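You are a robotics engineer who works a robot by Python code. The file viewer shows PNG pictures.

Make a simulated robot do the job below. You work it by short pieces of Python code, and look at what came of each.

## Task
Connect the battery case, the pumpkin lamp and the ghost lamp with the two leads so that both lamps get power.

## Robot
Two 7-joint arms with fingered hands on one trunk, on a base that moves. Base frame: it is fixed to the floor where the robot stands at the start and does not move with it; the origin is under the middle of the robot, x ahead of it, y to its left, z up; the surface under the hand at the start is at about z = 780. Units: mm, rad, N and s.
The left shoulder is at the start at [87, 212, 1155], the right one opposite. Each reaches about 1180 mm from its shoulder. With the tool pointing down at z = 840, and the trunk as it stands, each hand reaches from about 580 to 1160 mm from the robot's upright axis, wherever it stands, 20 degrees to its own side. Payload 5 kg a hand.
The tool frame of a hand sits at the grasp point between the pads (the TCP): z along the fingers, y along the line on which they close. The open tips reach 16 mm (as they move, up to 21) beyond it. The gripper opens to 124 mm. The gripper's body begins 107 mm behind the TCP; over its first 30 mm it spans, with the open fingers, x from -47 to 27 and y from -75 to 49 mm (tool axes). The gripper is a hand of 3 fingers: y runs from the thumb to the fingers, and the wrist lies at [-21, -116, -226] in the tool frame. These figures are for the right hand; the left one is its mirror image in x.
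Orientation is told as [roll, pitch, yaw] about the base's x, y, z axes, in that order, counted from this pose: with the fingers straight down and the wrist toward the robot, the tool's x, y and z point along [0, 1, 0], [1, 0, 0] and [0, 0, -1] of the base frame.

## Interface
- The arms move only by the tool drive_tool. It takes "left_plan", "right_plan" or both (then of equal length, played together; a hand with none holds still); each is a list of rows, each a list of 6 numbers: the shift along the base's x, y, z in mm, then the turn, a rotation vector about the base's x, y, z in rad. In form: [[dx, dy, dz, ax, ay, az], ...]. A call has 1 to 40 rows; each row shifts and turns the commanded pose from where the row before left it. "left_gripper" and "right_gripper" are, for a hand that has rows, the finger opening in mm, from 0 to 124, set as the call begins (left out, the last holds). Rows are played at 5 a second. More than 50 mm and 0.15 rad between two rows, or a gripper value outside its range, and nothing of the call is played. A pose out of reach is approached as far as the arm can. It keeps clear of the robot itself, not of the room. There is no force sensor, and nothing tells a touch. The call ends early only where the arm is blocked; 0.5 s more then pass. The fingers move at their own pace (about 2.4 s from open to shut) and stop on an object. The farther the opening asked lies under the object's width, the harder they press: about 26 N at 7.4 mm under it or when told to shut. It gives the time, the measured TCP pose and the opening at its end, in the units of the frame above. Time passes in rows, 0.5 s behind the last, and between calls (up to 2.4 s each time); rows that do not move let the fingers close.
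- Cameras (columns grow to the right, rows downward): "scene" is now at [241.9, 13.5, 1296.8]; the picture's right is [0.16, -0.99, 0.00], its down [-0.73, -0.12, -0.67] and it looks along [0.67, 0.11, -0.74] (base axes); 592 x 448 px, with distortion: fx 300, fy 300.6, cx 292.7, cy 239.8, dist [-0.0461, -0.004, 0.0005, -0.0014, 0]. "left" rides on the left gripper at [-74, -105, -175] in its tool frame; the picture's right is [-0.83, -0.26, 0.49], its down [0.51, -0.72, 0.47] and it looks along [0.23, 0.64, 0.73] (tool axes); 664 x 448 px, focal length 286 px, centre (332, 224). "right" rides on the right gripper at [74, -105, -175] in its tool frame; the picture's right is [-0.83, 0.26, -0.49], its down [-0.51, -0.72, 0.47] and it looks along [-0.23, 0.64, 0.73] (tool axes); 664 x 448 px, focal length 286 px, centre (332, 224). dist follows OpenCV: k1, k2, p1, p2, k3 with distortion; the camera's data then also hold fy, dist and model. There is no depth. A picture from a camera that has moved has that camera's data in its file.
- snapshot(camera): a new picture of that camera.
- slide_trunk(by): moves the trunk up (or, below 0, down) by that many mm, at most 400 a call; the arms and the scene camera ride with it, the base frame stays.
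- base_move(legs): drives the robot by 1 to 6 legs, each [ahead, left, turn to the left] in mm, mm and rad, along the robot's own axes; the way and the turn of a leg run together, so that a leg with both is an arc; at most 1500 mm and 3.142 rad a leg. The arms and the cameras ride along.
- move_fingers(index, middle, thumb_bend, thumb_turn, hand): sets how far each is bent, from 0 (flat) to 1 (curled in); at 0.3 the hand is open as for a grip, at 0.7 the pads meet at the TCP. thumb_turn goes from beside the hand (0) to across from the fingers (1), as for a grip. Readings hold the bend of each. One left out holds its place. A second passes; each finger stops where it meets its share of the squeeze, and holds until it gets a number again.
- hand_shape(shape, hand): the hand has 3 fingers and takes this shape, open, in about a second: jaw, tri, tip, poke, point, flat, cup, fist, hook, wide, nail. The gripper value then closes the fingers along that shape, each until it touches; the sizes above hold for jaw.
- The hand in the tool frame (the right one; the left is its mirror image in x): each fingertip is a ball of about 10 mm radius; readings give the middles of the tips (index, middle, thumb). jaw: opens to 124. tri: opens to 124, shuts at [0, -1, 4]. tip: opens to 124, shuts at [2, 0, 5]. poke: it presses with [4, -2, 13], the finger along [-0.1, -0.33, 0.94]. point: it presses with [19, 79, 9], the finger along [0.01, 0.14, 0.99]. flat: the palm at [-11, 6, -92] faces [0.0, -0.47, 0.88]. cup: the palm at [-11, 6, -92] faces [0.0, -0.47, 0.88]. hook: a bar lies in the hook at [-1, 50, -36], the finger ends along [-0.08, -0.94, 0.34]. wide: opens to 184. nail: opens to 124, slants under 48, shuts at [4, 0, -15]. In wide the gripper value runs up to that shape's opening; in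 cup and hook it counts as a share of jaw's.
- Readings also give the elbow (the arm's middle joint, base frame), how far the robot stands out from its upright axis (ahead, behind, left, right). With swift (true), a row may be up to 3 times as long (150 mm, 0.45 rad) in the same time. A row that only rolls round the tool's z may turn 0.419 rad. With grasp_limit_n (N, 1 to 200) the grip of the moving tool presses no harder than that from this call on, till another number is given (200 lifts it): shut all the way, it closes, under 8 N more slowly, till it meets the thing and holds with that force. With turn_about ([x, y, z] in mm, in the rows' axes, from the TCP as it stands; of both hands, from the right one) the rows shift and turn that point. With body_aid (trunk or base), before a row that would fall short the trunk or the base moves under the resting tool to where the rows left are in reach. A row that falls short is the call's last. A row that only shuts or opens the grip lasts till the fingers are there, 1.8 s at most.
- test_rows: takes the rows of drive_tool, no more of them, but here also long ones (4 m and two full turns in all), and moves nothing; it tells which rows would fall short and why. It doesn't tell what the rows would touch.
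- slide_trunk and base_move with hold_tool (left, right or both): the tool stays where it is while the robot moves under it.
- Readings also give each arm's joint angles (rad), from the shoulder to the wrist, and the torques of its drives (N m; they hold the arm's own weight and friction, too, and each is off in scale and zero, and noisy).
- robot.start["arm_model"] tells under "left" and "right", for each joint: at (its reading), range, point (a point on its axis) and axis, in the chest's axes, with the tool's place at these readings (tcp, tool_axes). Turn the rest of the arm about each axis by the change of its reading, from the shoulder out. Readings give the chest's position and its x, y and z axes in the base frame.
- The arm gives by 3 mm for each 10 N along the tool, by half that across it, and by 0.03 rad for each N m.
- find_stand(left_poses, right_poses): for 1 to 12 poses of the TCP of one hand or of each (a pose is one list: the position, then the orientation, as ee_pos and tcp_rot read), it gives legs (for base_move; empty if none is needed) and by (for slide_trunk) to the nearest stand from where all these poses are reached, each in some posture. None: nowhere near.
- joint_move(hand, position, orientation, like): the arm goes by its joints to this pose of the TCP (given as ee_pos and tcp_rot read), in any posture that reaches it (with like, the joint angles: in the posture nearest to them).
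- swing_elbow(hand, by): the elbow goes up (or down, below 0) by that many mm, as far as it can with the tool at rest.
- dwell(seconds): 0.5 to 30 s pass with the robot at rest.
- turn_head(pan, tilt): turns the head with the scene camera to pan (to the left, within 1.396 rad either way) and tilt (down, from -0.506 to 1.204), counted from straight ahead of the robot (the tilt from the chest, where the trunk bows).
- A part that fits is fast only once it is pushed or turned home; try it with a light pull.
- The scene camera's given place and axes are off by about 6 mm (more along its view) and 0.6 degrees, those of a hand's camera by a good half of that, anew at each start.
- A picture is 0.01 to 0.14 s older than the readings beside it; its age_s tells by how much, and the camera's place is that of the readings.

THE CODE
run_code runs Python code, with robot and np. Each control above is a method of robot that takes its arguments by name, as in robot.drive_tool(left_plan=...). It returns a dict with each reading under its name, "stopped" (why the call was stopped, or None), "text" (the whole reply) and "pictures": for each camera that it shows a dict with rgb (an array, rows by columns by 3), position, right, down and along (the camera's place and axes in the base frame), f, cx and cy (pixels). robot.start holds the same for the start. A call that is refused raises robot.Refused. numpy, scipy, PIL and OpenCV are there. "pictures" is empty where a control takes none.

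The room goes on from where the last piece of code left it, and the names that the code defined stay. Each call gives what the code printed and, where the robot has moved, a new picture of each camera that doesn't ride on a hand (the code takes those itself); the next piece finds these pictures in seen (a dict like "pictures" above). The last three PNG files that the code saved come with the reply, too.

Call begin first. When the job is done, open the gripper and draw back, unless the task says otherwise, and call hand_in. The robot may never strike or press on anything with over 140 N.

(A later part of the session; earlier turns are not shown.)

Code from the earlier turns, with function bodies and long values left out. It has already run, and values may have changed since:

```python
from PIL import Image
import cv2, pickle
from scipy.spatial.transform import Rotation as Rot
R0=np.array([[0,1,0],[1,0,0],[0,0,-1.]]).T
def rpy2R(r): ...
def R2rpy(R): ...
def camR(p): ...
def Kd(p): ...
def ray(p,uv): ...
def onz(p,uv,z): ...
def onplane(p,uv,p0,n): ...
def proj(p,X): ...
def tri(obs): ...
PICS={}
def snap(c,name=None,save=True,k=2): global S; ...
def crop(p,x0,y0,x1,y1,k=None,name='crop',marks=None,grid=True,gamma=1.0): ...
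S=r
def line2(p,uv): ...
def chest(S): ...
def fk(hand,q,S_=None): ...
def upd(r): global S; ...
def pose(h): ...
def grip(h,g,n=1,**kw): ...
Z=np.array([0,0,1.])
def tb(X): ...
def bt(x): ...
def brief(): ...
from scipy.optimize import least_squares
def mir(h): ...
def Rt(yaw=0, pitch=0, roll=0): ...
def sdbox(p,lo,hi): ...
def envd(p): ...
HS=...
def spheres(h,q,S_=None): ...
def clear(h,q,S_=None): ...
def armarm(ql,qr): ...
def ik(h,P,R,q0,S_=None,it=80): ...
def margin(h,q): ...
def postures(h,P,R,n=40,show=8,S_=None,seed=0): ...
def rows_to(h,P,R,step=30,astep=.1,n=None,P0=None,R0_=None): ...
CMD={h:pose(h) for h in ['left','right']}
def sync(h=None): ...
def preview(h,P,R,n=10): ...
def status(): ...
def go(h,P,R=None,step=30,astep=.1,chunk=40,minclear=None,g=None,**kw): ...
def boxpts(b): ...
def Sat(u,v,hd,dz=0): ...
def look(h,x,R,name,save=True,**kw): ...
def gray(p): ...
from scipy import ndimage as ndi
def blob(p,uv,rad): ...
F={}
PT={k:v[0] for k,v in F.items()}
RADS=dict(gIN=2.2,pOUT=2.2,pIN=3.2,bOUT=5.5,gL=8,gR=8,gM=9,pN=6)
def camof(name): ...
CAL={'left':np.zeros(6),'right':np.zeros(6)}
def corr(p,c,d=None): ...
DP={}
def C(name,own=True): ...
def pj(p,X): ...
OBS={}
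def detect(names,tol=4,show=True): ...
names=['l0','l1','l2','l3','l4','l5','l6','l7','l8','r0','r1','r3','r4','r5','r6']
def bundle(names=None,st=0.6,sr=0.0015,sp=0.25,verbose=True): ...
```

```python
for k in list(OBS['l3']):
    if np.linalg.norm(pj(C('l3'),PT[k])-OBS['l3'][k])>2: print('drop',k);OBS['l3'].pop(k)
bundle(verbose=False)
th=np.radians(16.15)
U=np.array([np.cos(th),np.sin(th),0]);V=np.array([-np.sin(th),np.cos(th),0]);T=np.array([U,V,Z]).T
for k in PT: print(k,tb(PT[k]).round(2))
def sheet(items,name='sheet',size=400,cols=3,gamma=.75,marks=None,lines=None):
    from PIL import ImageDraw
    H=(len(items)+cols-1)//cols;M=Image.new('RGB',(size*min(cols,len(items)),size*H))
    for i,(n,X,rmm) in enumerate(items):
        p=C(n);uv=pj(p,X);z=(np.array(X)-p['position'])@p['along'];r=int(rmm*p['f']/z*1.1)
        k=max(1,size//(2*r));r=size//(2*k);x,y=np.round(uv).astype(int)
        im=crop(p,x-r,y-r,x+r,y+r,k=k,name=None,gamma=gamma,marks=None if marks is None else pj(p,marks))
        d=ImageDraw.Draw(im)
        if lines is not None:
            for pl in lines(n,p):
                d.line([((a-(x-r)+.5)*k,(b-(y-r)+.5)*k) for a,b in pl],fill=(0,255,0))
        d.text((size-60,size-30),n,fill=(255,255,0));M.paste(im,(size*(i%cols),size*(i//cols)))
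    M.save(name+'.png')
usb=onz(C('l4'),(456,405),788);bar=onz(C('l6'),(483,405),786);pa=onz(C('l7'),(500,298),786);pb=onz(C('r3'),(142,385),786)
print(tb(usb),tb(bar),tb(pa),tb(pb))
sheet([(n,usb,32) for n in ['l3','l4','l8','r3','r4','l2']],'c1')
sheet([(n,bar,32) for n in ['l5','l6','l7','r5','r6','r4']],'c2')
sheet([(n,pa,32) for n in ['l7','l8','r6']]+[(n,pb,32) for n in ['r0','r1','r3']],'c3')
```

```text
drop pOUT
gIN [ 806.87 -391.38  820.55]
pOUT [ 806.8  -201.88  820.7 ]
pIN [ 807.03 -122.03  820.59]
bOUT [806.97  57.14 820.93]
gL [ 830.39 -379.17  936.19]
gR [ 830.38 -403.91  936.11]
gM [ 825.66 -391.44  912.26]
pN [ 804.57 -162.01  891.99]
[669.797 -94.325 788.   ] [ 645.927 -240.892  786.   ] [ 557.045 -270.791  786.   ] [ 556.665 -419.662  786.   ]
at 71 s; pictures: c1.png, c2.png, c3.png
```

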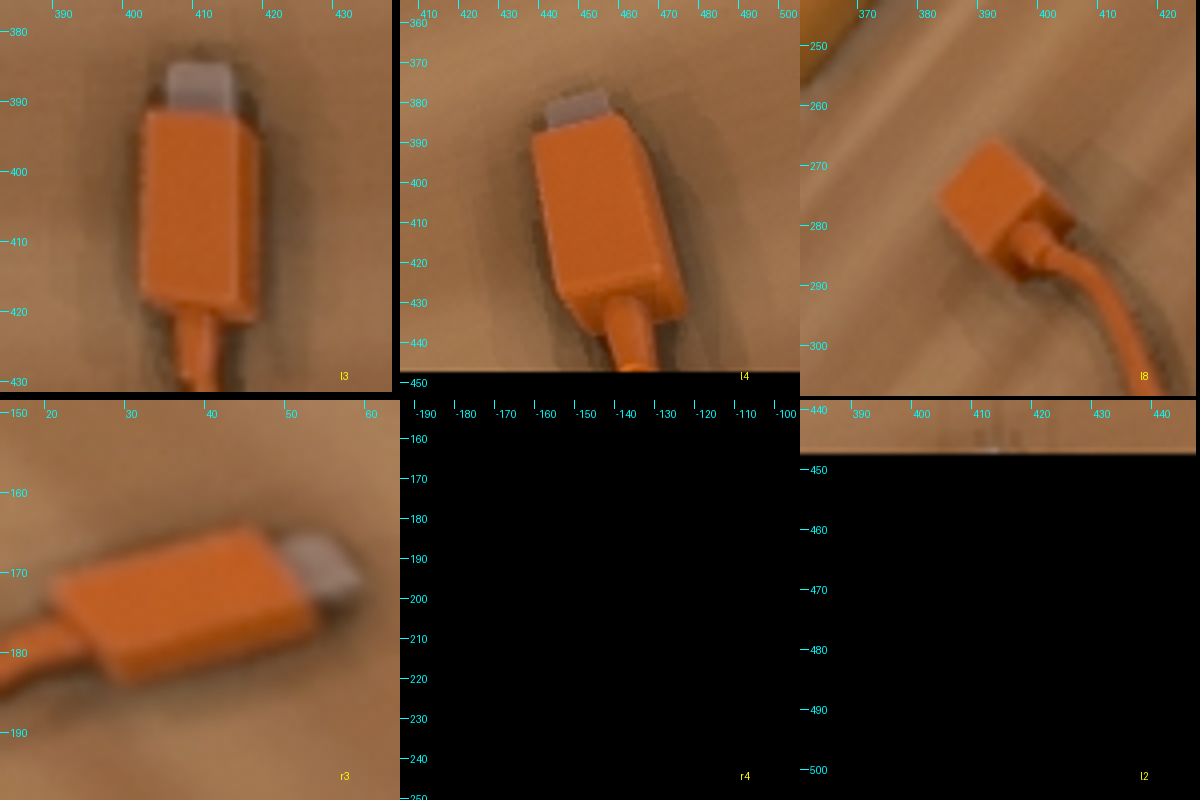

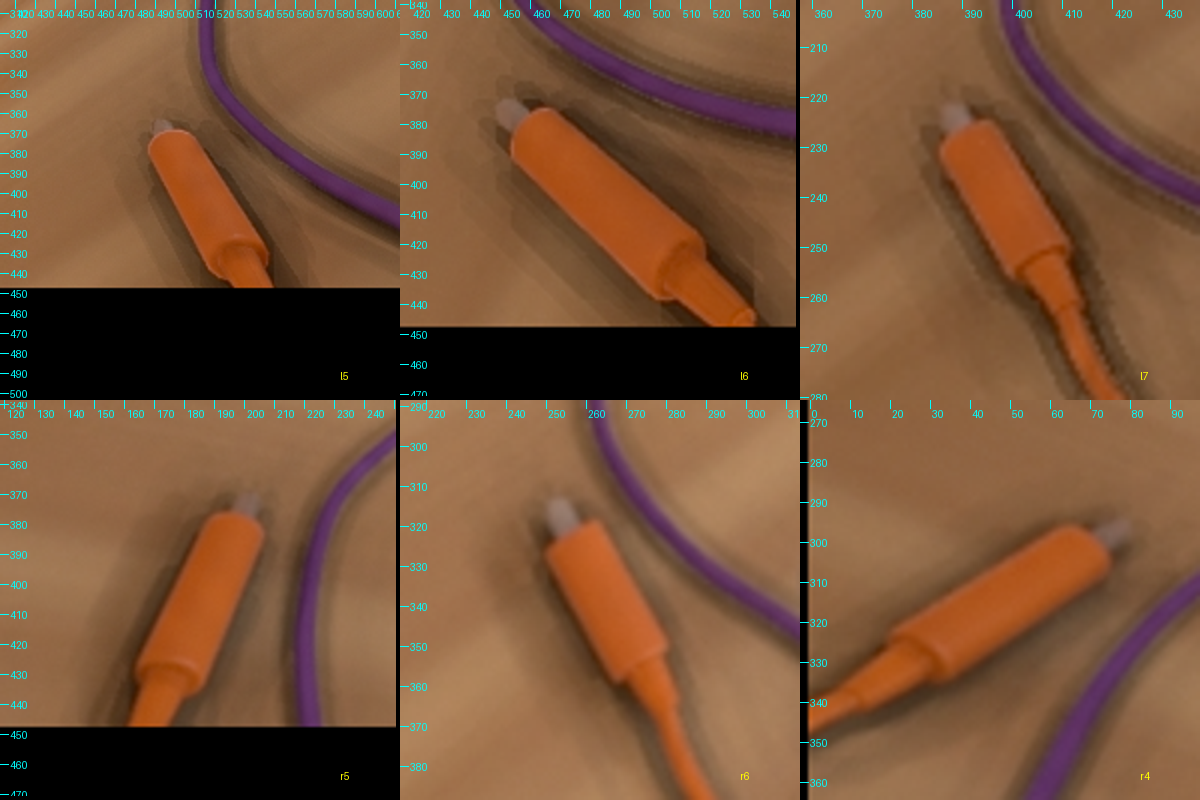

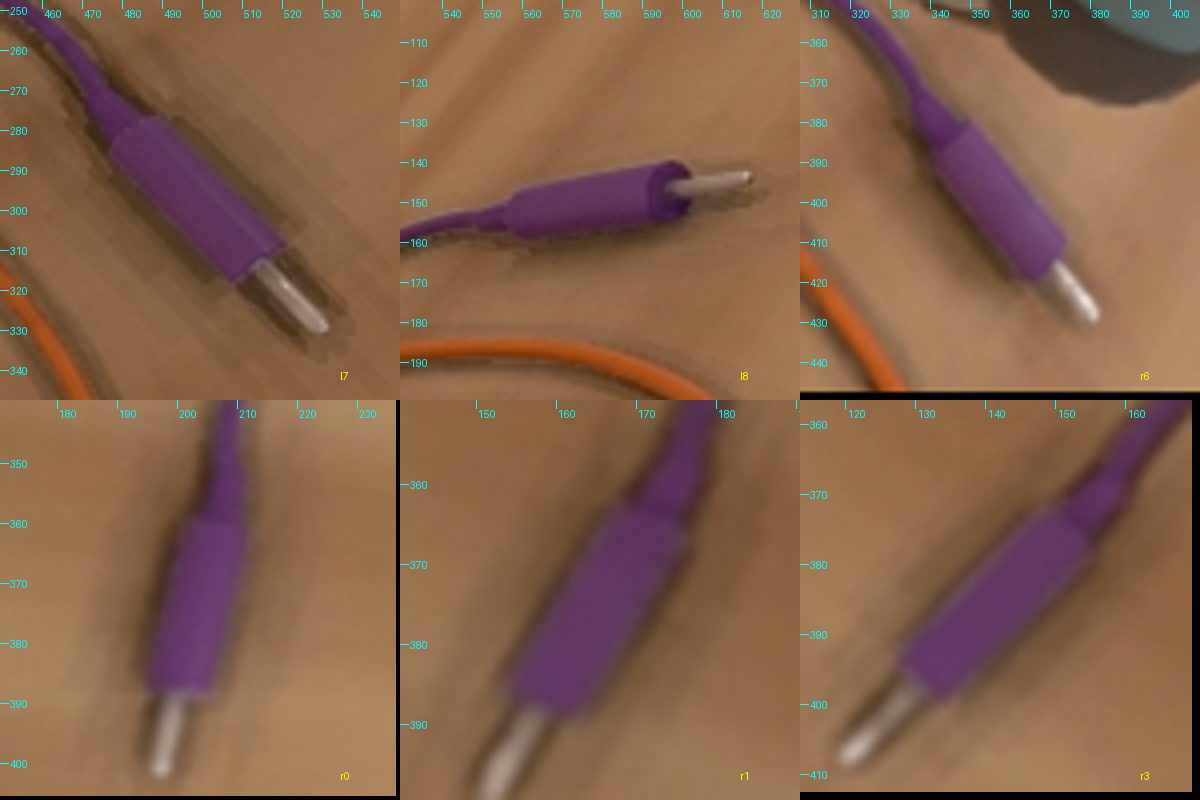

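```python
from scipy.spatial import ConvexHull
DIM={'bar':dict(R=5.75,L=32,r=2.75,Lp=9.5,rr=3.6,Lr=10,tp=1.5),'jack':dict(R=5.3,L=30,r=1.75,Lp=14,rr=3.2,Lr=10,tp=1.5),
     'usb':dict(W=18,H=10,L=34,w=12,h=4.5,Lp=12,rr=3.6,Lr=10)}
ang=np.linspace(0,2*np.pi,48,endpoint=False)
def ring(x,r): return np.c_[np.full(48,x),r*np.cos(ang),r*np.sin(ang)]
def rect(x,w,h): return np.array([[x,a*w/2,b*h/2] for a in(-1,1) for b in(-1,1)])
def parts(kind,d):
    rel=np.r_[ring(-d['L'],d['rr']),ring(-d['L']-d['Lr'],d['rr']*.7)]
    if kind=='usb':
        c=.6;W,H,L=d['W'],d['H'],d['L']
        hs=np.r_[rect(0,W-2*c,H-2*c),rect(-c,W,H-2*c),rect(-c,W-2*c,H),rect(-L+c,W,H-2*c),rect(-L+c,W-2*c,H),rect(-L,W-2*c,H-2*c)]
        return hs,rel,np.r_[rect(0,d['w'],d['h']),rect(d['Lp'],d['w'],d['h'])]
    return np.r_[ring(0,d['R']),ring(-d['L'],d['R'])],rel,np.r_[ring(0,d['r']),ring(d['Lp']-d['tp'],d['r']),ring(d['Lp'],d['r']*.55)]
def feat(p,kind,pin=False):
    a=p['rgb'].astype(float);R_,G_,B_=a[...,0],a[...,1],a[...,2]
    if pin: return B_-.45*R_
    return (B_-G_) if kind=='jack' else (R_-1.45*G_)
def inside(h,pts,m=0): return (pts@h.equations[:,:2].T+h.equations[:,2]).max(1)<m
def samples(p,kind,d,X,R,use_pin=True,occ=None,span=2.5):
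    ps=parts(kind,d);uv=[pj(p,X+a@R.T) for a in ps];hs=[ConvexHull(a) for a in uv];out=[]
    for pi in ([0,2] if use_pin else [0]):
        vs=hs[pi].vertices;f=feat(p,kind,pi==2);acc=0
        for a,b in zip(vs,np.roll(vs,-1)):
            e=uv[pi][b]-uv[pi][a];l=np.linalg.norm(e)
            if l<1e-6: continue
            nrm=np.array([e[1],-e[0]])/l
            while acc<l:
                t=acc/l;acc+=1.0;q=uv[pi][a]+t*e
                if not(4<q[0]<f.shape[1]-5 and 4<q[1]<f.shape[0]-5): continue
                if pi==0 and inside(hs[1],q[None],2)[0]: continue
                if pi==2 and inside(hs[0],q[None],1.5)[0]: continue
                if occ is not None and occ(q): continue
                s=np.linspace(-span,span,21) if pi==0 else np.linspace(-min(span,1.8),span,21)
                pr=ndi.map_coordinates(f,[q[1]+s*nrm[1],q[0]+s*nrm[0]],order=1)
                k=np.argmax(pr[:11]);hi=pr[k];lo=pr[-3:].mean()
                if hi-lo<(18 if pi==0 else 14) or (pi==0 and hi<(8 if kind=='jack' else 20)): continue
                mid=(hi+lo)/2;j=np.where((pr[k:-1]>=mid)&(pr[k+1:]<mid))[0]
                if not len(j): continue
                j=j[0]+k;off=s[j]+(pr[j]-mid)/(pr[j]-pr[j+1])*(s[1]-s[0])
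                out.append((pi,a,b,t,nrm,q+off*nrm))
            acc-=l
    return out
def Rplug(yaw,pitch=0,roll=0): return T@Rot.from_euler('ZYX',np.radians([yaw,-pitch,roll])).as_matrix()
def pang(R):
    e=np.degrees(Rot.from_matrix(T.T@R).as_euler('ZYX'));return np.array([e[0],-e[1],e[2]]).round(2)
def fitplug(kind,cams,X,R,free=(),iters=6,use_pin=True,occ=None,prior=(50,1.),verbose=True):
    d=dict(DIM[kind]);X=np.array(X,float);Xp,Rp=X.copy(),R.copy()
    cams=[C(c) if isinstance(c,str) else c for c in cams]
    for it in range(iters):
        SS=[samples(p,kind,d,X,R,use_pin and it>=2,None if occ is None else occ[i],span=4 if it<2 else 2.5) for i,p in enumerate(cams)]
        def un(x):
            dd=dict(d);dd.update({k:d[k]+x[6+i] for i,k in enumerate(free)})
            return X+x[:3],R@Rot.from_rotvec(x[3:6]*np.array([kind=='usb',1,1])/20).as_matrix(),dd
        def res(x):
            X1,R1,dd=un(x);ps=parts(kind,dd);r=[]
            for p,ss in zip(cams,SS):
                uv=[pj(p,X1+a@R1.T) for a in ps]
                r+=[(uv[pi][a]*(1-t)+uv[pi][b]*t-q)@n for pi,a,b,t,n,q in ss]
            return np.r_[r,(X1-Xp)/prior[0],Rot.from_matrix(Rp.T@R1).as_rotvec()/prior[1],x[3]*.001,x[6:]*.05]
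        sol=least_squares(res,np.zeros(6+len(free)),loss='cauchy',f_scale=1. if it<2 else .4)
        X,R,d=un(sol.x)
    if verbose:
        i=0;s=[]
        for ss in SS: s.append((len(ss),round(float(np.median(np.abs(sol.fun[i:i+len(ss)]))),2) if ss else None));i+=len(ss)
        print(kind,'front',tb(X).round(2),'ang',pang(R),{k:round(d[k],2) for k in free},s)
    return X,R,d
def outl(kind,X,R,d=None):
    def f(n,p):
        L=[]
        for a in parts(kind,d or DIM[kind])[::2]:
            uv=pj(p,X+a@R.T);v=ConvexHull(uv).vertices;L.append(uv[np.r_[v,v[0]]])
        return L
    return f
Xb,_=tri([(C('l6'),(461,383)),(C('r6'),(257,322)),(C('r5'),(196,383)),(C('l7'),(391,228))]);Xr,_=tri([(C('l6'),(510,428)),(C('r6'),(273,353)),(C('r5'),(174,432)),(C('l7'),(405.5,253))])
def yawof(a,b): d=tb(a-b);return np.degrees(np.arctan2(d[1],d[0]))
print(tb(Xb),tb(Xr))
PL={}
nb=['l5','l6','l7','r5','r6','r4']
X,R,d=fitplug('bar',nb,Xb,Rplug(yawof(Xb,Xr)),free=('R','L','r','Lp'));PL['bar']=(X,R);DIM['bar']=d
sheet([(n,X-10*R[:,0],30) for n in nb],'c1',lines=outl('bar',X,R))
Xb,_=tri([(C('l7'),(514,313.5)),(C('l8'),(596,146.5)),(C('r6'),(369,414))]);Xr,_=tri([(C('l7'),(482.5,281)),(C('l8'),(560,153)),(C('r6'),(345,386))])
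nb=['l7','l8','r6','r3','r0','r1']
X,R,d=fitplug('jack',nb,Xb,Rplug(yawof(Xb,Xr)),free=('R','L','r','Lp'));PL['jA']=(X,R);DIM['jack']=d
sheet([(n,X-10*R[:,0],30) for n in nb],'c2',lines=outl('jack',X,R))
Xb=onz(C('l4'),(452.5,389),786);Xr=onz(C('l4'),(460,431),786)
nb=['l3','l4','l8','r3']
X,R,d=fitplug('usb',nb,Xb,Rplug(yawof(Xb,Xr)),free=('W','H','L','w','Lp'));PL['usb']=(X,R);DIM['usb']=d
sheet([(n,X-10*R[:,0],30) for n in nb],'c3',lines=outl('usb',X,R))
```

```text
[ 660.494 -243.872  787.306] [ 631.816 -239.292  785.005]
bar front [ 660.01 -243.62  786.89] ang [-8.55 -0.5   0.  ] {'R': np.float64(5.97), 'L': np.float64(29.41), 'r': np.float64(2.77), 'Lp': np.float64(9.16)} [(187, 0.14), (182, 0.13), (86, 0.18), (152, 0.12), (109, 0.11), (142, 0.13)]
jack front [ 543.48 -269.99  787.52] ang [179.22   0.86  -0.  ] {'R': np.float64(6.05), 'L': np.float64(29.14), 'r': np.float64(1.7), 'Lp': np.float64(13.65)} [(157, 0.12), (124, 0.22), (132, 0.13), (106, 0.17), (125, 0.19), (104, 0.1)]
usb front [682.21 -95.43 787.16] ang [-7.82 -0.36  0.76] {'W': np.float64(17.16), 'H': np.float64(11.13), 'L': np.float64(29.51), 'w': np.float64(11.29), 'Lp': np.float64(9.32)} [(97, 0.09), (151, 0.09), (61, 0.12), (91, 0.15)]
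at 71 s; pictures: c1.png, c2.png, c3.png
```

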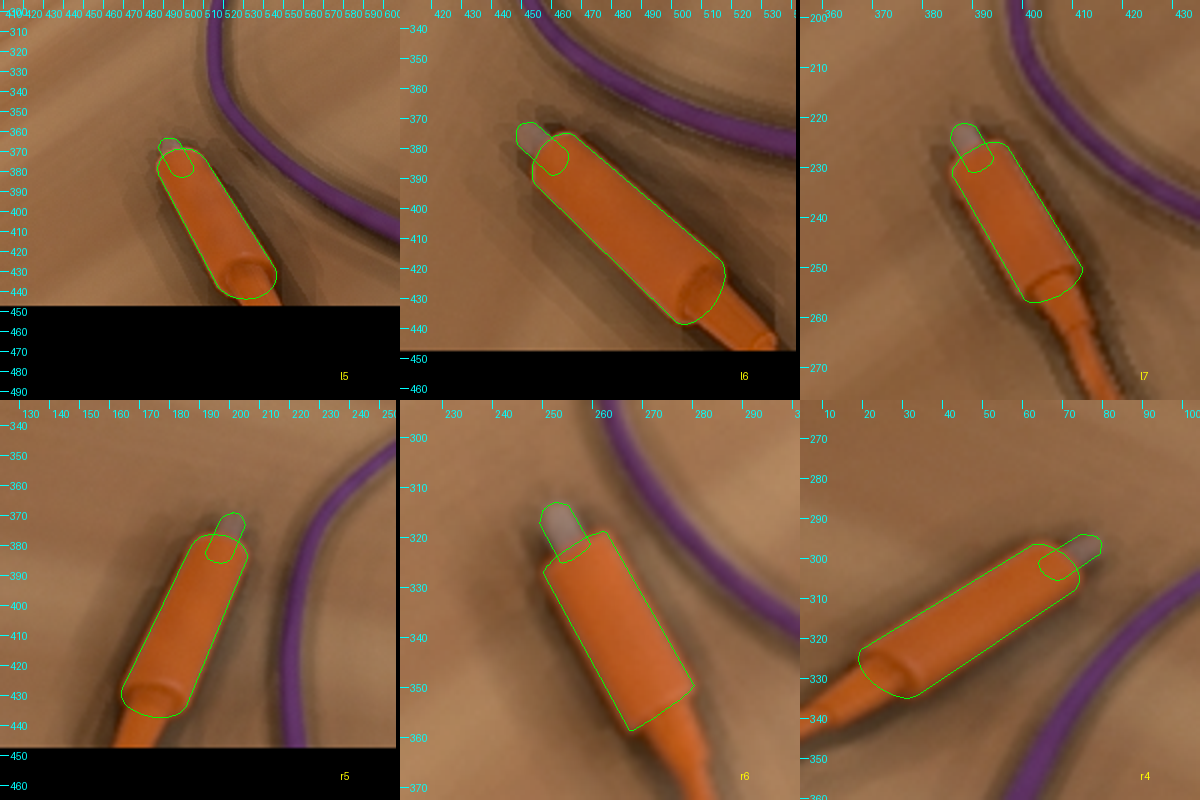

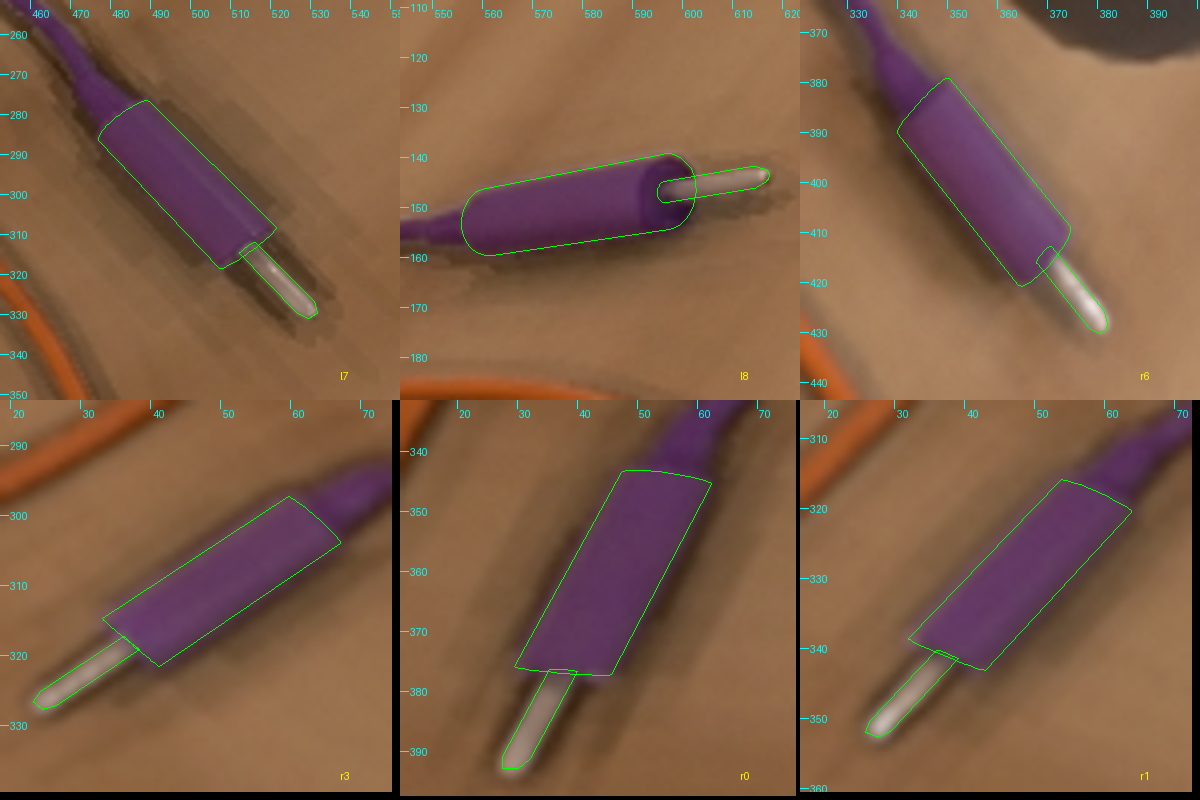

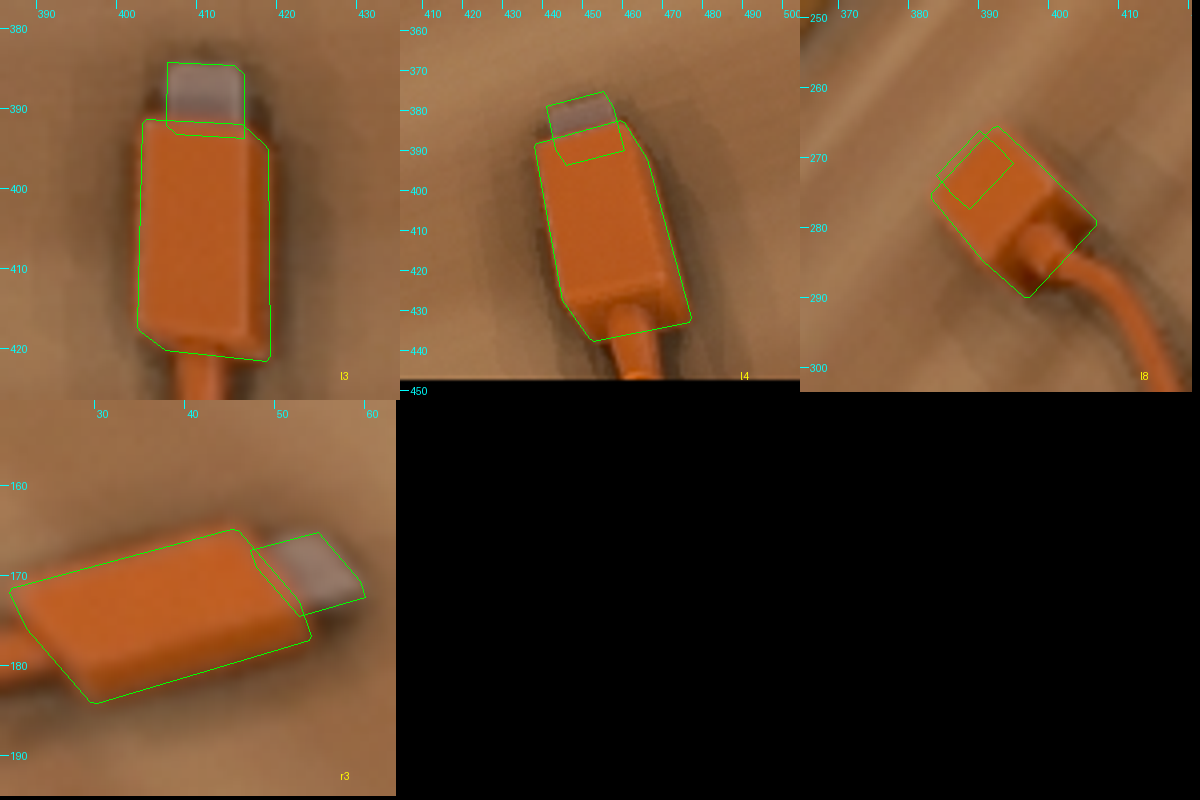

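```python
ZT=781.3
for uv in [(267,390),(262,448)]: print(tb(onz(C('l3'),uv,ZT)))
print(tb(onz(C('l8'),(262,400),ZT)),tb(onz(C('l8'),(664,282),ZT)),tb(onz(C('r3'),(327,242),ZT)),tb(onz(C('r3'),(20,45),ZT)))
print('lever',[tb(tri(o)[0]) for o in ([(C('l5'),(176,366)),(C('r3'),(80.5,40))],[(C('l5'),(180,377)),(C('r3'),(79,45))])])
print('bat corner',tb(tri([(C('l5'),(192.5,380)),(C('r3'),(76,69.5))])[0]),tb(tri([(C('l5'),(135.5,425)),(C('r3'),(32.5,30))])[0]))
print('pump corner',tb(tri([(C('l4'),(388,258)),(C('r5'),(82,143))])[0]),tb(tri([(C('l4'),(506.5,192)),(C('r6'),(147,160))])[0]))
print('stem',tb(tri([(C('l4'),(388,139)),(C('r5'),(218,65))])[0]))
print('ghost corner',tb(tri([(C('l5'),(457,173)),(C('r6'),(255,137))])[0]),tb(tri([(C('l5'),(551,100)),(C('r6'),(322,124))])[0]))
print('back wall',tb(tri([(C('l5'),(568,96)),(C('r6'),(305,88))])[0]),tb(tri([(C('l6'),(352,33)),(C('l8'),(439,26))])[0]))
```

```text
[712.66  168.424 781.3  ]
[630.722 152.355 781.3  ]
[754.437 154.329 781.3  ] [ 461.56  -164.168  781.3  ] [ 948.131 -499.149  781.3  ] [810.934 152.796 781.3  ]
lever [array([846.448,  49.551, 864.406]), array([846.754,  56.171, 850.408])]
bat corner [808.084  11.921 847.733] [809.743 101.963 847.209]
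pump corner [806.565 -93.759 847.357] [ 808.529 -231.327  847.714]
stem [ 856.594 -161.635  953.259]
ghost corner [ 809.777 -338.927  846.936] [ 807.926 -445.031  846.996]
back wall [ 956.386 -574.635  796.746] [1006.229 -641.865  924.869]
at 71 s; pictures: none, as the robot has not moved
```

```python
BOX={'table':([458,-503,740],[955,158,ZT]),'dresser':([520,-1800,0],[965,-568,802]),'back':([955,-3000,0],[2000,3000,3000]),
     'bat':([807,11,ZT],[910,103,848]),'lever':([840,44,848],[852,60,868]),'pump':([807,-232,ZT],[905,-93,848]),
     'ghost':([807,-445,ZT],[905,-338,848]),'fan':([610,-940,890],[905,-785,1200]),'fanm':([695,-800,800],[828,-640,1115]),'fanb':([650,-855,800],[868,-645,850]),'plug':([900,-665,930],[960,-580,1030])}
def segd(p,a,b):
    a=np.array(a,float);b=np.array(b,float);t=np.clip((p-a)@(b-a)/((b-a)@(b-a)),0,1);return np.linalg.norm(p-a-t[...,None]*(b-a),axis=-1)
def envd(p):
    p=np.atleast_2d(p); out={k:sdbox(p,*b) for k,b in BOX.items()}
    n2=np.array([-0.801,-0.599]); d1=166-p[:,1]; d2=(p[:,:2]-np.array([393,167]))@n2
    out['lwall']=np.maximum(d1,d2)
    out['pumpkin']=np.minimum(np.linalg.norm(p-np.array([856.5,-162,890]),axis=1)-54,segd(p,[856.5,-162,930],[856.5,-162,950])-7)
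    out['ghostb']=np.minimum(segd(p,[857,-391,850],[857,-391,938])-37,segd(p,[857,-391,840],[857,-391,865])-47)
    return out
def camtool(h):
    p=C('l8' if h=='left' else 'r6',own=False)
    # nominal mount from start reading
    p0=C('l0' if h=='left' else 'r0',own=False);P=np.array(robot.start[h+'_ee_pos']);R=rpy2R(robot.start[h+'_tcp_rot'])
    return (p0['position']-P)@R,R.T@camR(p0)
for h in ['left','right']:
    p=snap(h,None,False);upd(robot.dwell(seconds=.5));p=snap(h,None,False);P,R=pose(h);print(h,(p['position']-P)@R,(R.T@camR(p)).T)
    p=PICS['l0' if h=='left' else 'r0'];P=np.array(robot.start[h+'_ee_pos']);R=rpy2R(robot.start[h+'_tcp_rot']);print(h,(p['position']-P)@R,(R.T@camR(p)).T)
```

```text
left [ -73.429 -105.694 -174.563] [[-0.828 -0.263  0.494]
 [ 0.509 -0.722  0.469]
 [ 0.233  0.64   0.732]]
left [ -74.026 -105.374 -173.769] [[-0.831 -0.262  0.491]
 [ 0.507 -0.721  0.473]
 [ 0.23   0.642  0.732]]
right [  74.067 -105.801 -175.269] [[-0.829  0.262 -0.494]
 [-0.509 -0.72   0.472]
 [-0.232  0.643  0.73 ]]
right [  72.794 -105.573 -175.8  ] [[-0.83   0.263 -0.492]
 [-0.508 -0.722  0.471]
 [-0.232  0.64   0.732]]
at 72 s; pictures: scene
```

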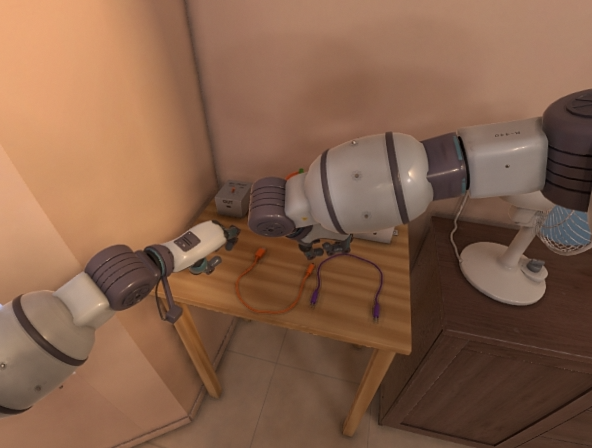

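```python
def orth(M): u,_,v=np.linalg.svd(M);return u@v
MR=orth(np.array([[-0.8298,0.2625,-0.4925],[-0.508,-0.7213,0.4712],[-0.232,0.641,0.7315]]).T)
MNT={'right':(np.array([73.8,-105.4,-175.]),MR),'left':(np.array([-73.8,-105.4,-175.]),np.diag([-1,1,1.])@MR@np.diag([-1,1,1.]))}
def camfrom(h,P,R,cal=True):
    t,M=MNT[h];Rc=R@M;p={'position':P+R@t,'right':Rc[:,0],'down':Rc[:,1],'along':Rc[:,2],'f':286.4,'cx':332.,'cy':224.}
    return corr(p,CAL[h]) if cal else p
def toolfrom(h,p):
    # p: corrected camera -> tool pose
    c=CAL[h];Rc=camR(p)@Rot.from_rotvec(c[3:]).as_matrix().T;o=p['position']-Rc@c[:3];t,M=MNT[h];R=Rc@M.T
    return o-R@t,R
HM=np.array([(0,205),(165,163),(232,138),(265,145),(335,245),(350,290),(360,340),(355,360),(300,390),(255,374),(200,305),(165,378),(45,448),(0,448)],np.float32)
def ownmask(h,uv):
    q=(float(uv[0]),float(uv[1])) if h=='left' else (664-float(uv[0]),float(uv[1]))
    return -cv2.pointPolygonTest(HM,q,True)
FS=[((6,15,-15),11),((3,-16,-15),11),((8,28,-32),12),((2,-36,-22),14)]
def handsph(h,P,R):
    L=HS+FS+[((-21,-116,-226),60)]
    return P+(np.array([l[0] for l in L])*mir(h))@R.T,np.array([l[1] for l in L])
def findobs(h,X,dirs,other,oq=None,n=6000,dist=(150,380),mc=22,show=5,seed=0,cone=25,S_=None,vis=None):
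    # X target (base), dirs: wanted direction from target to camera (table axes), other: list of (P,R) of the other hand
    o='left' if h=='right' else 'right';rs=np.random.RandomState(seed);t,M=MNT[h];d0=bt(np.array(dirs,float));d0/=np.linalg.norm(d0)
    oc=[handsph(o,*pr) for pr in other]
    if oq is not None: oc.append(spheres(o,oq,S_))
    OC=np.concatenate([c[0] for c in oc]);OR=np.concatenate([c[1] for c in oc]);cand=[]
    for i in range(n):
        d=d0+rs.randn(3)*np.radians(cone)*.7;d/=np.linalg.norm(d);D=rs.uniform(*dist);o_=X+d*D
        uv=rs.uniform([45,45],[620,405])
        if ownmask(h,uv)<35: continue
        c=np.array([(uv[0]-332)/286.4,(uv[1]-224)/286.4,1]);cz=1/np.linalg.norm(c);c*=cz
        ax=np.cross(c,-d);Rc=Rot.from_rotvec(-d*rs.uniform(-np.pi,np.pi)).as_matrix()@Rot.from_rotvec(ax/np.linalg.norm(ax)*np.arccos(c@-d)).as_matrix()
        R=Rc@M.T;P=o_-R@t
        if tb(R@np.array([0,.6,.8]))[0]<-.3: continue
        cs,rr=handsph(h,P,R);e=min((v-rr).min() for v in envd(tb(cs)).values())
        if e<mc: continue
        aa=(np.linalg.norm(cs[:,None]-OC[None],axis=2)-rr[:,None]-OR[None]).min()
        if aa<mc: continue
        cv,rv=oc[0]
        if vis is not None and (segd(cv,X+d*vis,o_)-rv).min()<0: continue
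        sc=D*cz**1.5+3*np.degrees(np.arccos(d@d0))
        cand.append((sc,P,R,D,uv,e,aa,tb(d)))
    cand.sort(key=lambda c:c[0]);out=[];q0=np.array(S[h+'_joint angles'])
    for c in cand[:150]:
        q,ok=ik(h,c[1],c[2],q0,S_,40)
        if not ok or margin(h,q)<.15: continue
        cl=clear(h,q,S_)
        if cl[0]<mc: continue
        cs,rr=spheres(h,q,S_)
        if (np.linalg.norm(cs[:,None]-OC[None],axis=2)-rr[:,None]-OR[None]).min()<mc: continue
        out.append((c[0]+15*np.abs(q-q0).max(),q,cl)+c[1:])
    out.sort(key=lambda c:c[0])
    for i,c in enumerate(out[:show]): print(i,'sc%.0f'%c[0],'tcp',tb(c[3]).round(),'z',tb(c[4][:,2]).round(2),'D%.0f'%c[5],'uv',c[6].round(),'dir',c[9].round(2),'aa%.0f'%c[8],c[2],'q',c[1].round(2))
    return [(c[3],c[4],c[1]) for c in out]
Pr,Rr=bt([640,-240,840]),Rt(-90,0)
qr,ok=ik('right',Pr,Rr,S['right_joint angles']);print(qr,ok)
ob=findobs('left',Pr+np.array([0,0,10]),[-1,0,0.1],[(Pr,Rr)],qr,cone=10)
```

```text
[ 1.981  0.237 -1.841  1.361 -1.696  1.912 -0.188] True
0 sc135 tcp [ 619. -378.  893.] z [ 0.98 -0.22  0.03] D166 uv [588. 392.] dir [-0.99  0.15  0.09] aa31 (56, 'table', 3) q [ 1.43  0.58 -1.49  1.96 -0.02 -0.35 -0.89]
1 sc140 tcp [576. -72. 825.] z [ 0.49  0.45 -0.75] D184 uv [565.  55.] dir [-0.99 -0.04  0.14] aa52 (33, 'table', 8) q [ 0.5   0.04 -0.35  2.02 -0.86 -0.97  0.65]
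2 sc144 tcp [574. -71. 850.] z [ 0.61  0.53 -0.59] D180 uv [619. 105.] dir [-0.99 -0.09  0.08] aa50 (46, 'table', 8) q [ 0.39 -0.23 -0.18  1.99 -1.27 -0.59  0.85]
3 sc144 tcp [ 594. -361.  945.] z [0.96 0.02 0.27] D207 uv [615. 307.] dir [-1.   -0.    0.06] aa39 (56, 'table', 3) q [ 1.07  0.53 -1.19  2.06 -0.54 -0.46 -0.75]
4 sc144 tcp [ 578. -383.  953.] z [ 0.74 -0.11  0.67] D205 uv [590.  85.] dir [-0.99 -0.    0.11] aa78 (49, 'table', 0) q [ 1.04  0.47 -1.28  1.97 -1.03 -0.57 -1.08]
at 72 s; pictures: none, as the robot has not moved
```

```python
def check(h,P,R,n=14,start=None):
    P0,Ra=start or pose(h);w=Rot.from_matrix(R@Ra.T).as_rotvec();q=np.array(S[h+'_joint angles']);o='left' if h=='right' else 'right'
    wc=(999,);wa=999;wm=9;oks=True
    for t in np.linspace(0,1,n+1)[1:]:
        q,ok=ik(h,P0+(P-P0)*t,Rot.from_rotvec(w*t).as_matrix()@Ra,q);oks&=ok
        qs={h:q,o:np.array(S[o+'_joint angles'])}
        wc=min(wc,clear(h,q));wa=min(wa,armarm(qs['left'],qs['right'])[0]);wm=min(wm,margin(h,q))
    return oks,wc,wa,round(wm,2)
def safe(h,P,R=None,mc=15,ma=15,chunk=4,step=25,astep=.08,**kw):
    if R is None: R=CMD[h][1]
    c=check(h,P,R)
    assert c[1][0]>=mc and c[2]>=ma,('path',c)
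    t=robot.test_rows(**{h+'_plan':rows_to(h,P,R,n=min(40,len(rows_to(h,P,R,step,astep))))})['text']
    assert t.startswith('every row'),t
    ok=go(h,P,R,step=step,astep=astep,chunk=chunk,minclear=mc,**kw)
    print(h,'ok' if ok else 'NOT OK',tb(pose(h)[0]).round(1),clear(h,S[h+'_joint angles']),'aa',armarm(S['left_joint angles'],S['right_joint angles'])[0],'m%.2f'%margin(h,np.array(S[h+'_joint angles'])),'elb',tb(S[h+'_elbow']).round())
    assert ok
def shot(h,name,save=False):
    p=snap(h,name,save);p['state']=dict(S);return p
safe('right',Pr,Rr)
safe('left',ob[2][0],ob[2][1])
for sh in ['nail','tip','jaw']:
    upd(robot.hand_shape(shape=sh,hand='right'));grip('right',12,4)
    shot('left','lsh_'+sh);print(S['right_fingertips'],S['right_finger_gap'])
    p=C('lsh_'+sh);P,R=pose('right');uv=pj(p,P+R@np.array([0,0,-15]));x,y=uv.astype(int)
    crop(p,x-120,max(0,y-110),min(664,x+100),y+110,name='c_'+sh,gamma=.6,marks=pj(p,P+np.array(S['right_fingertips']+[[0,0,0]])@R.T))
```

```text
right ok [ 638.6 -238.5  838.8] (80, 'table', 8) aa 44 m0.18 elb [ 506. -519. 1226.]
left ok [575.2 -71.8 849.1] (45, 'table', 8) aa 48 m0.50 elb [ -42. -125.  756.]
[[4.5, 16.2, -13.7], [-13.2, -4.0, -56.1], [3.1, -17.1, -17.8]] 12.2
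[[2.3, 16.0, 4.9], [-13.5, -5.4, -57.2], [0.4, -16.8, 4.5]] 11.9
[[8.2, 15.7, 4.9], [-15.8, 15.2, 5.0], [0.1, -16.5, 4.3]] 11.8
at 90 s; pictures: scene, c_nail.png, c_tip.png, c_jaw.png
```

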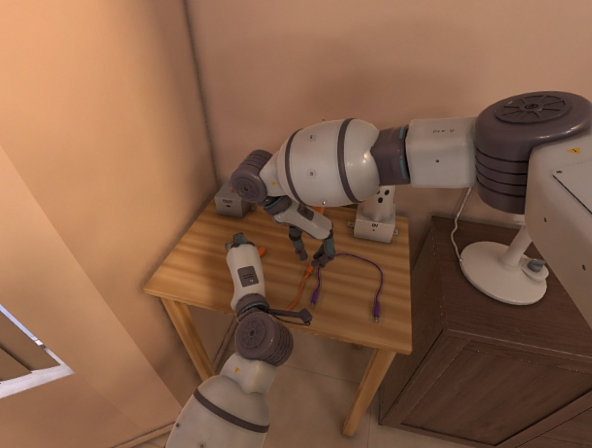

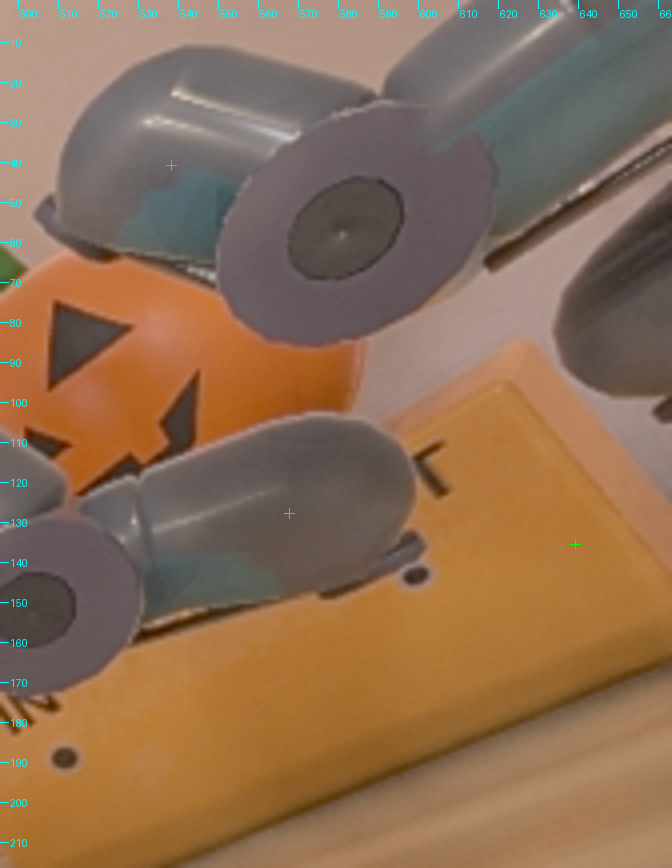

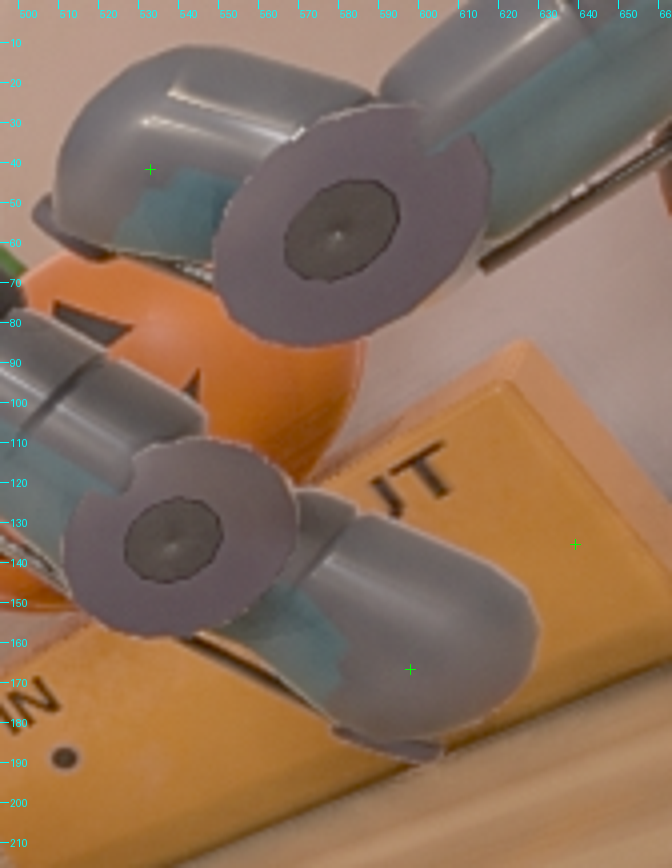

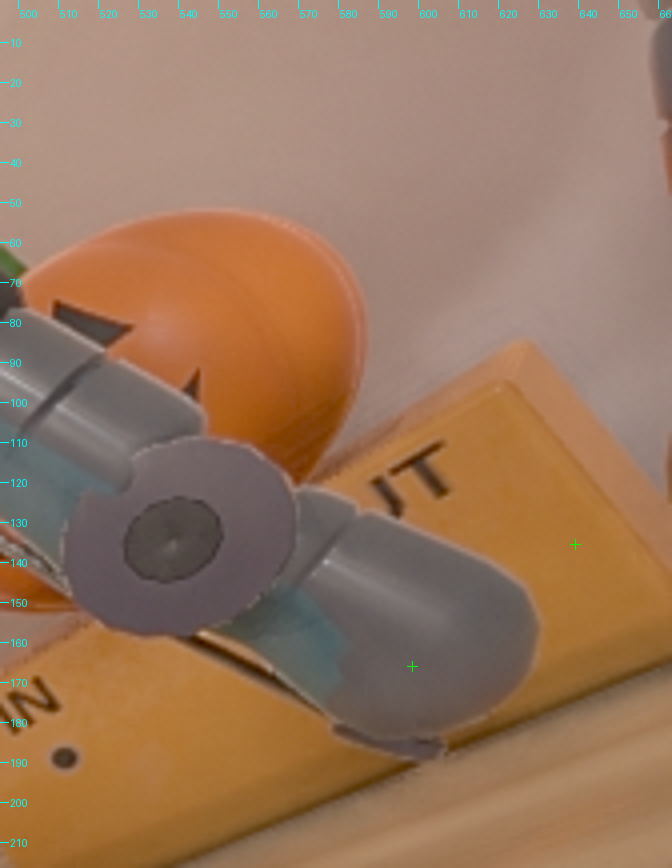

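```python
upd(robot.hand_shape(shape='nail',hand='right'));grip('right',21,4)
print(S['right_fingertips'],S['right_finger_gap'],S['right_bend'])
def tipmid(h): f=np.array(S[h+'_fingertips']);return (f[0]+f[2])/2
def Rgrasp(h,plugyaw,lean):
    base=Rot.from_euler('y',-np.radians(lean)).as_matrix()@Rot.from_euler('z',np.radians(-90 if h=='right' else 90)).as_matrix()@R0
    return T@Rot.from_euler('z',np.radians(plugyaw)).as_matrix()@base
X,R=PL['bar'];G=X-19.5*R[:,0];Rg=Rgrasp('right',pang(R)[0],12)
Pg=np.array([G[0],G[1],ZT+11])-Rg@tipmid('right');print(tb(Pg))
qr,ok=ik('right',Pg,Rg,S['right_joint angles']);print(qr,ok)
ob=findobs('left',G,[-1,0.1,0.3],[(Pg,Rg),(Pg+[0,0,50],Rg)],qr,cone=12,dist=(180,380))
```

```text
[[4.9, 20.7, -15.5], [-13.3, -4.9, -57.5], [3.3, -22.8, -16.0]] 21.7 [0.72, 0.93, 0.5, 1.0]
[ 639.84  -241.644  776.042]
[ 1.995  0.169 -2.026  1.355 -1.685  1.761  0.111] True
0 sc173 tcp [ 576. -359.  889.] z [ 0.99 -0.07  0.13] D230 uv [615. 307.] dir [-0.98  0.07  0.2 ] aa32 (38, 'table', 3) q [ 1.28  0.62 -1.46  2.06 -0.54 -0.49 -0.5 ]
1 sc174 tcp [ 550. -371.  851.] z [ 0.97 -0.15 -0.18] D257 uv [579. 397.] dir [-0.96  0.08  0.28] aa51 (38, 'table', 5) q [ 1.59  0.62 -1.73  2.11 -0.05 -0.55 -0.59]
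2 sc178 tcp [ 511. -344.  939.] z [ 0.74 -0.24  0.63] D251 uv [618.  46.] dir [-0.94  0.25  0.24] aa62 (45, 'table', 5) q [ 0.68  0.54 -0.87  2.09 -2.43  0.02  0.39]
3 sc183 tcp [597. -72. 831.] z [ 0.84 -0.08 -0.54] D254 uv [613. 375.] dir [-0.88  0.24  0.42] aa32 (30, 'table', 8) q [ 0.45  0.25 -0.29  1.99 -0.69 -0.52  1.41]
4 sc184 tcp [ 564. -351.  909.] z [ 0.94 -0.1   0.32] D240 uv [595. 185.] dir [-0.95  0.14  0.28] aa38 (43, 'table', 5) q [ 0.42  0.02 -0.44  2.1  -2.41  0.68  0.24]
at 94 s; pictures: scene
```

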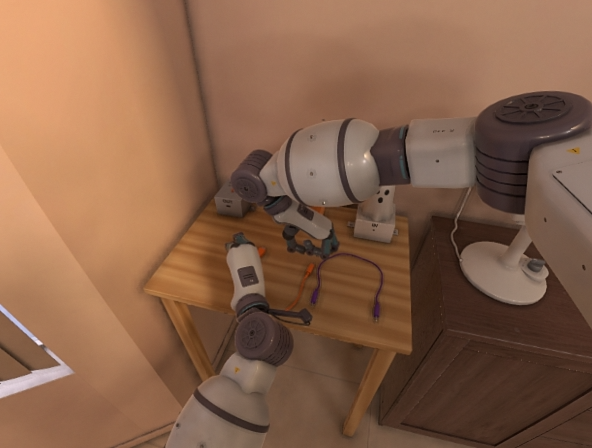

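```python
Pl,Rl=CMD['left']
Pl2=Pl+bt([-25,-15,5]);Rl2=Rot.from_euler('z',-.1).as_matrix()@Rl
print(pj(camfrom('left',Pl2,Rl2),np.array([G,G+bt([0,-40,20]),G+[0,0,60]])),tb(camfrom('left',Pl2,Rl2)['position']))
safe('left',Pl2,Rl2)
safe('right',Pg+[0,0,22],Rg,mc=10)
cnt=[0]
def both(X,r=45,tag=None,marks=None,lines=None,size=600,name='c1',gamma=.7):
    cnt[0]+=1;t=tag or f'_{cnt[0]}'
    shot('left','l'+t);shot('right','r'+t)
    sheet([('l'+t,X,r),('r'+t,X,r)],name,size=size,marks=marks,lines=lines,gamma=gamma)
    return 'l'+t,'r'+t
def tips(h):
    P,R=pose(h);return P+np.array(S[h+'_fingertips'])[[0,2]]@R.T
both(G,marks=tips('right'),lines=outl('bar',*PL['bar']))
print(tb(tips('right')),tb(G))
```

```text
[[653.387 229.963]
 [741.061 156.789]
 [584.684 143.197]] [ 418.38  -257.454  872.647]
left ok [550.5 -87.6 855.2] (50, 'table', 8) aa 63 m0.43 elb [-68. -65. 765.]
right ok [ 639.7 -241.6  797.5] (37, 'table', 8) aa 19 m0.24 elb [ 502. -505. 1207.]
[[ 638.095 -262.272  813.659]
 [ 642.992 -219.016  813.859]] [ 640.724 -240.715  787.059]
at 97 s; pictures: scene, c1.png
```

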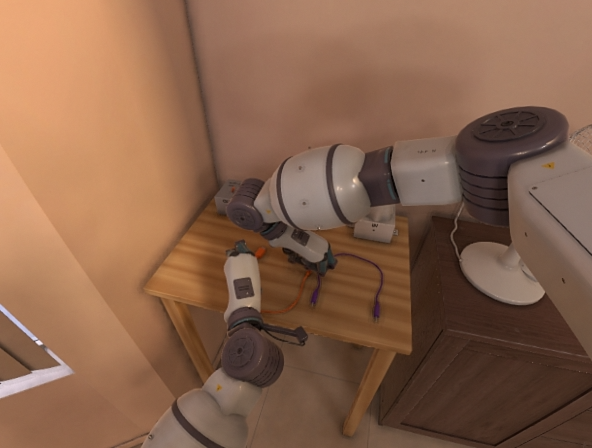

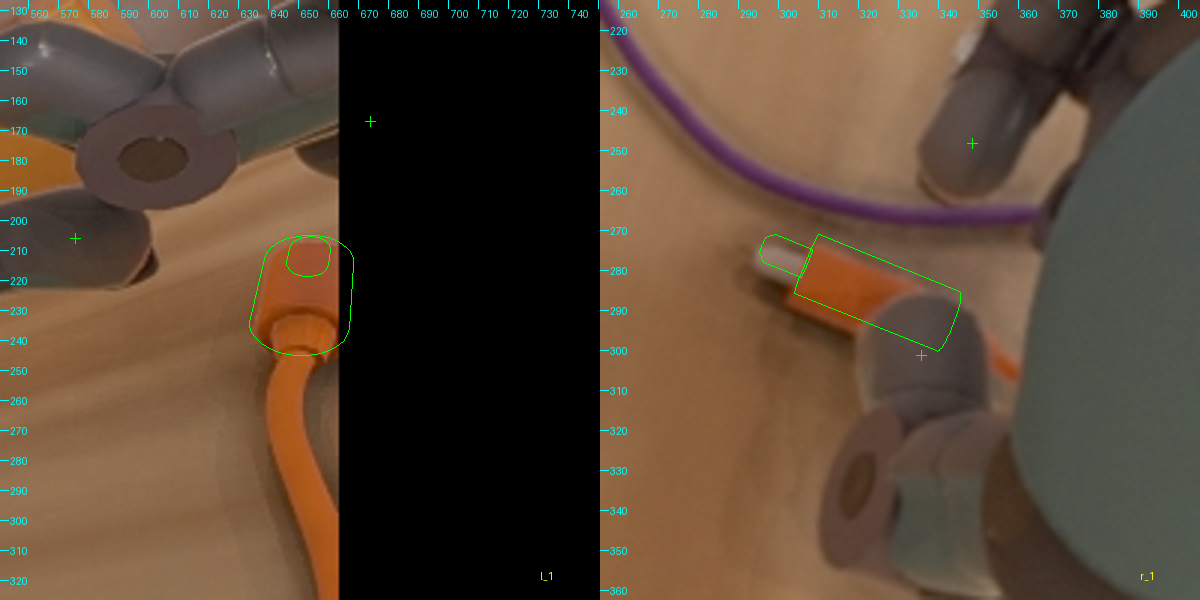

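```python
print(armarm(S['left_joint angles'],S['right_joint angles']))
def orbit(h,d=(0,0,0),rot=(0,0,0)):
    P,R=CMD[h];t,M=MNT[h];o=P+R@t;Rn=Rot.from_rotvec(bt(np.array(rot,float))).as_matrix()@R
    return o+bt(np.array(d,float))-Rn@t,Rn
Pl2,Rl2=orbit('left',(-45,15,-15),(0,0.1,-.3))
print(pj(camfrom('left',Pl2,Rl2),np.array([G,G+bt([0,-40,20]),G+[0,0,60]])),tb(Pl2),check('left',Pl2,Rl2))
safe('left',Pl2,Rl2,ma=12)
upd(robot.dwell(seconds=1))
both(G,marks=tips('right'),lines=outl('bar',*PL['bar']))
print(tb(tips('right')),tb(G),tb(CMD['right'][0]),tb(toolfrom('right',C('r_2'))[0]),tb(toolfrom('right',C('r_1'))[0]))
Image.fromarray(PICS['r_2']['rgb']).resize((1328,896)).save('full.png')
```

```text
(19, (np.int64(5), np.int64(2)))
[[507.099 205.737]
 [543.207 154.592]
 [462.53  147.619]] [ 547.071 -117.449  824.24 ] (True, (25, 'table', 8), 19, np.float64(0.4))
left ok [ 548.7 -119.2  822.9] (25, 'table', 8) aa 26 m0.40 elb [-82.  13. 786.]
[[ 638.343 -262.135  814.159]
 [ 643.24  -218.88   814.359]] [ 640.724 -240.715  787.059] [ 639.84  -241.644  798.042] [ 641.034 -241.679  799.801] [ 640.026 -240.386  797.086]
at 100 s; pictures: scene, c1.png, full.png
```

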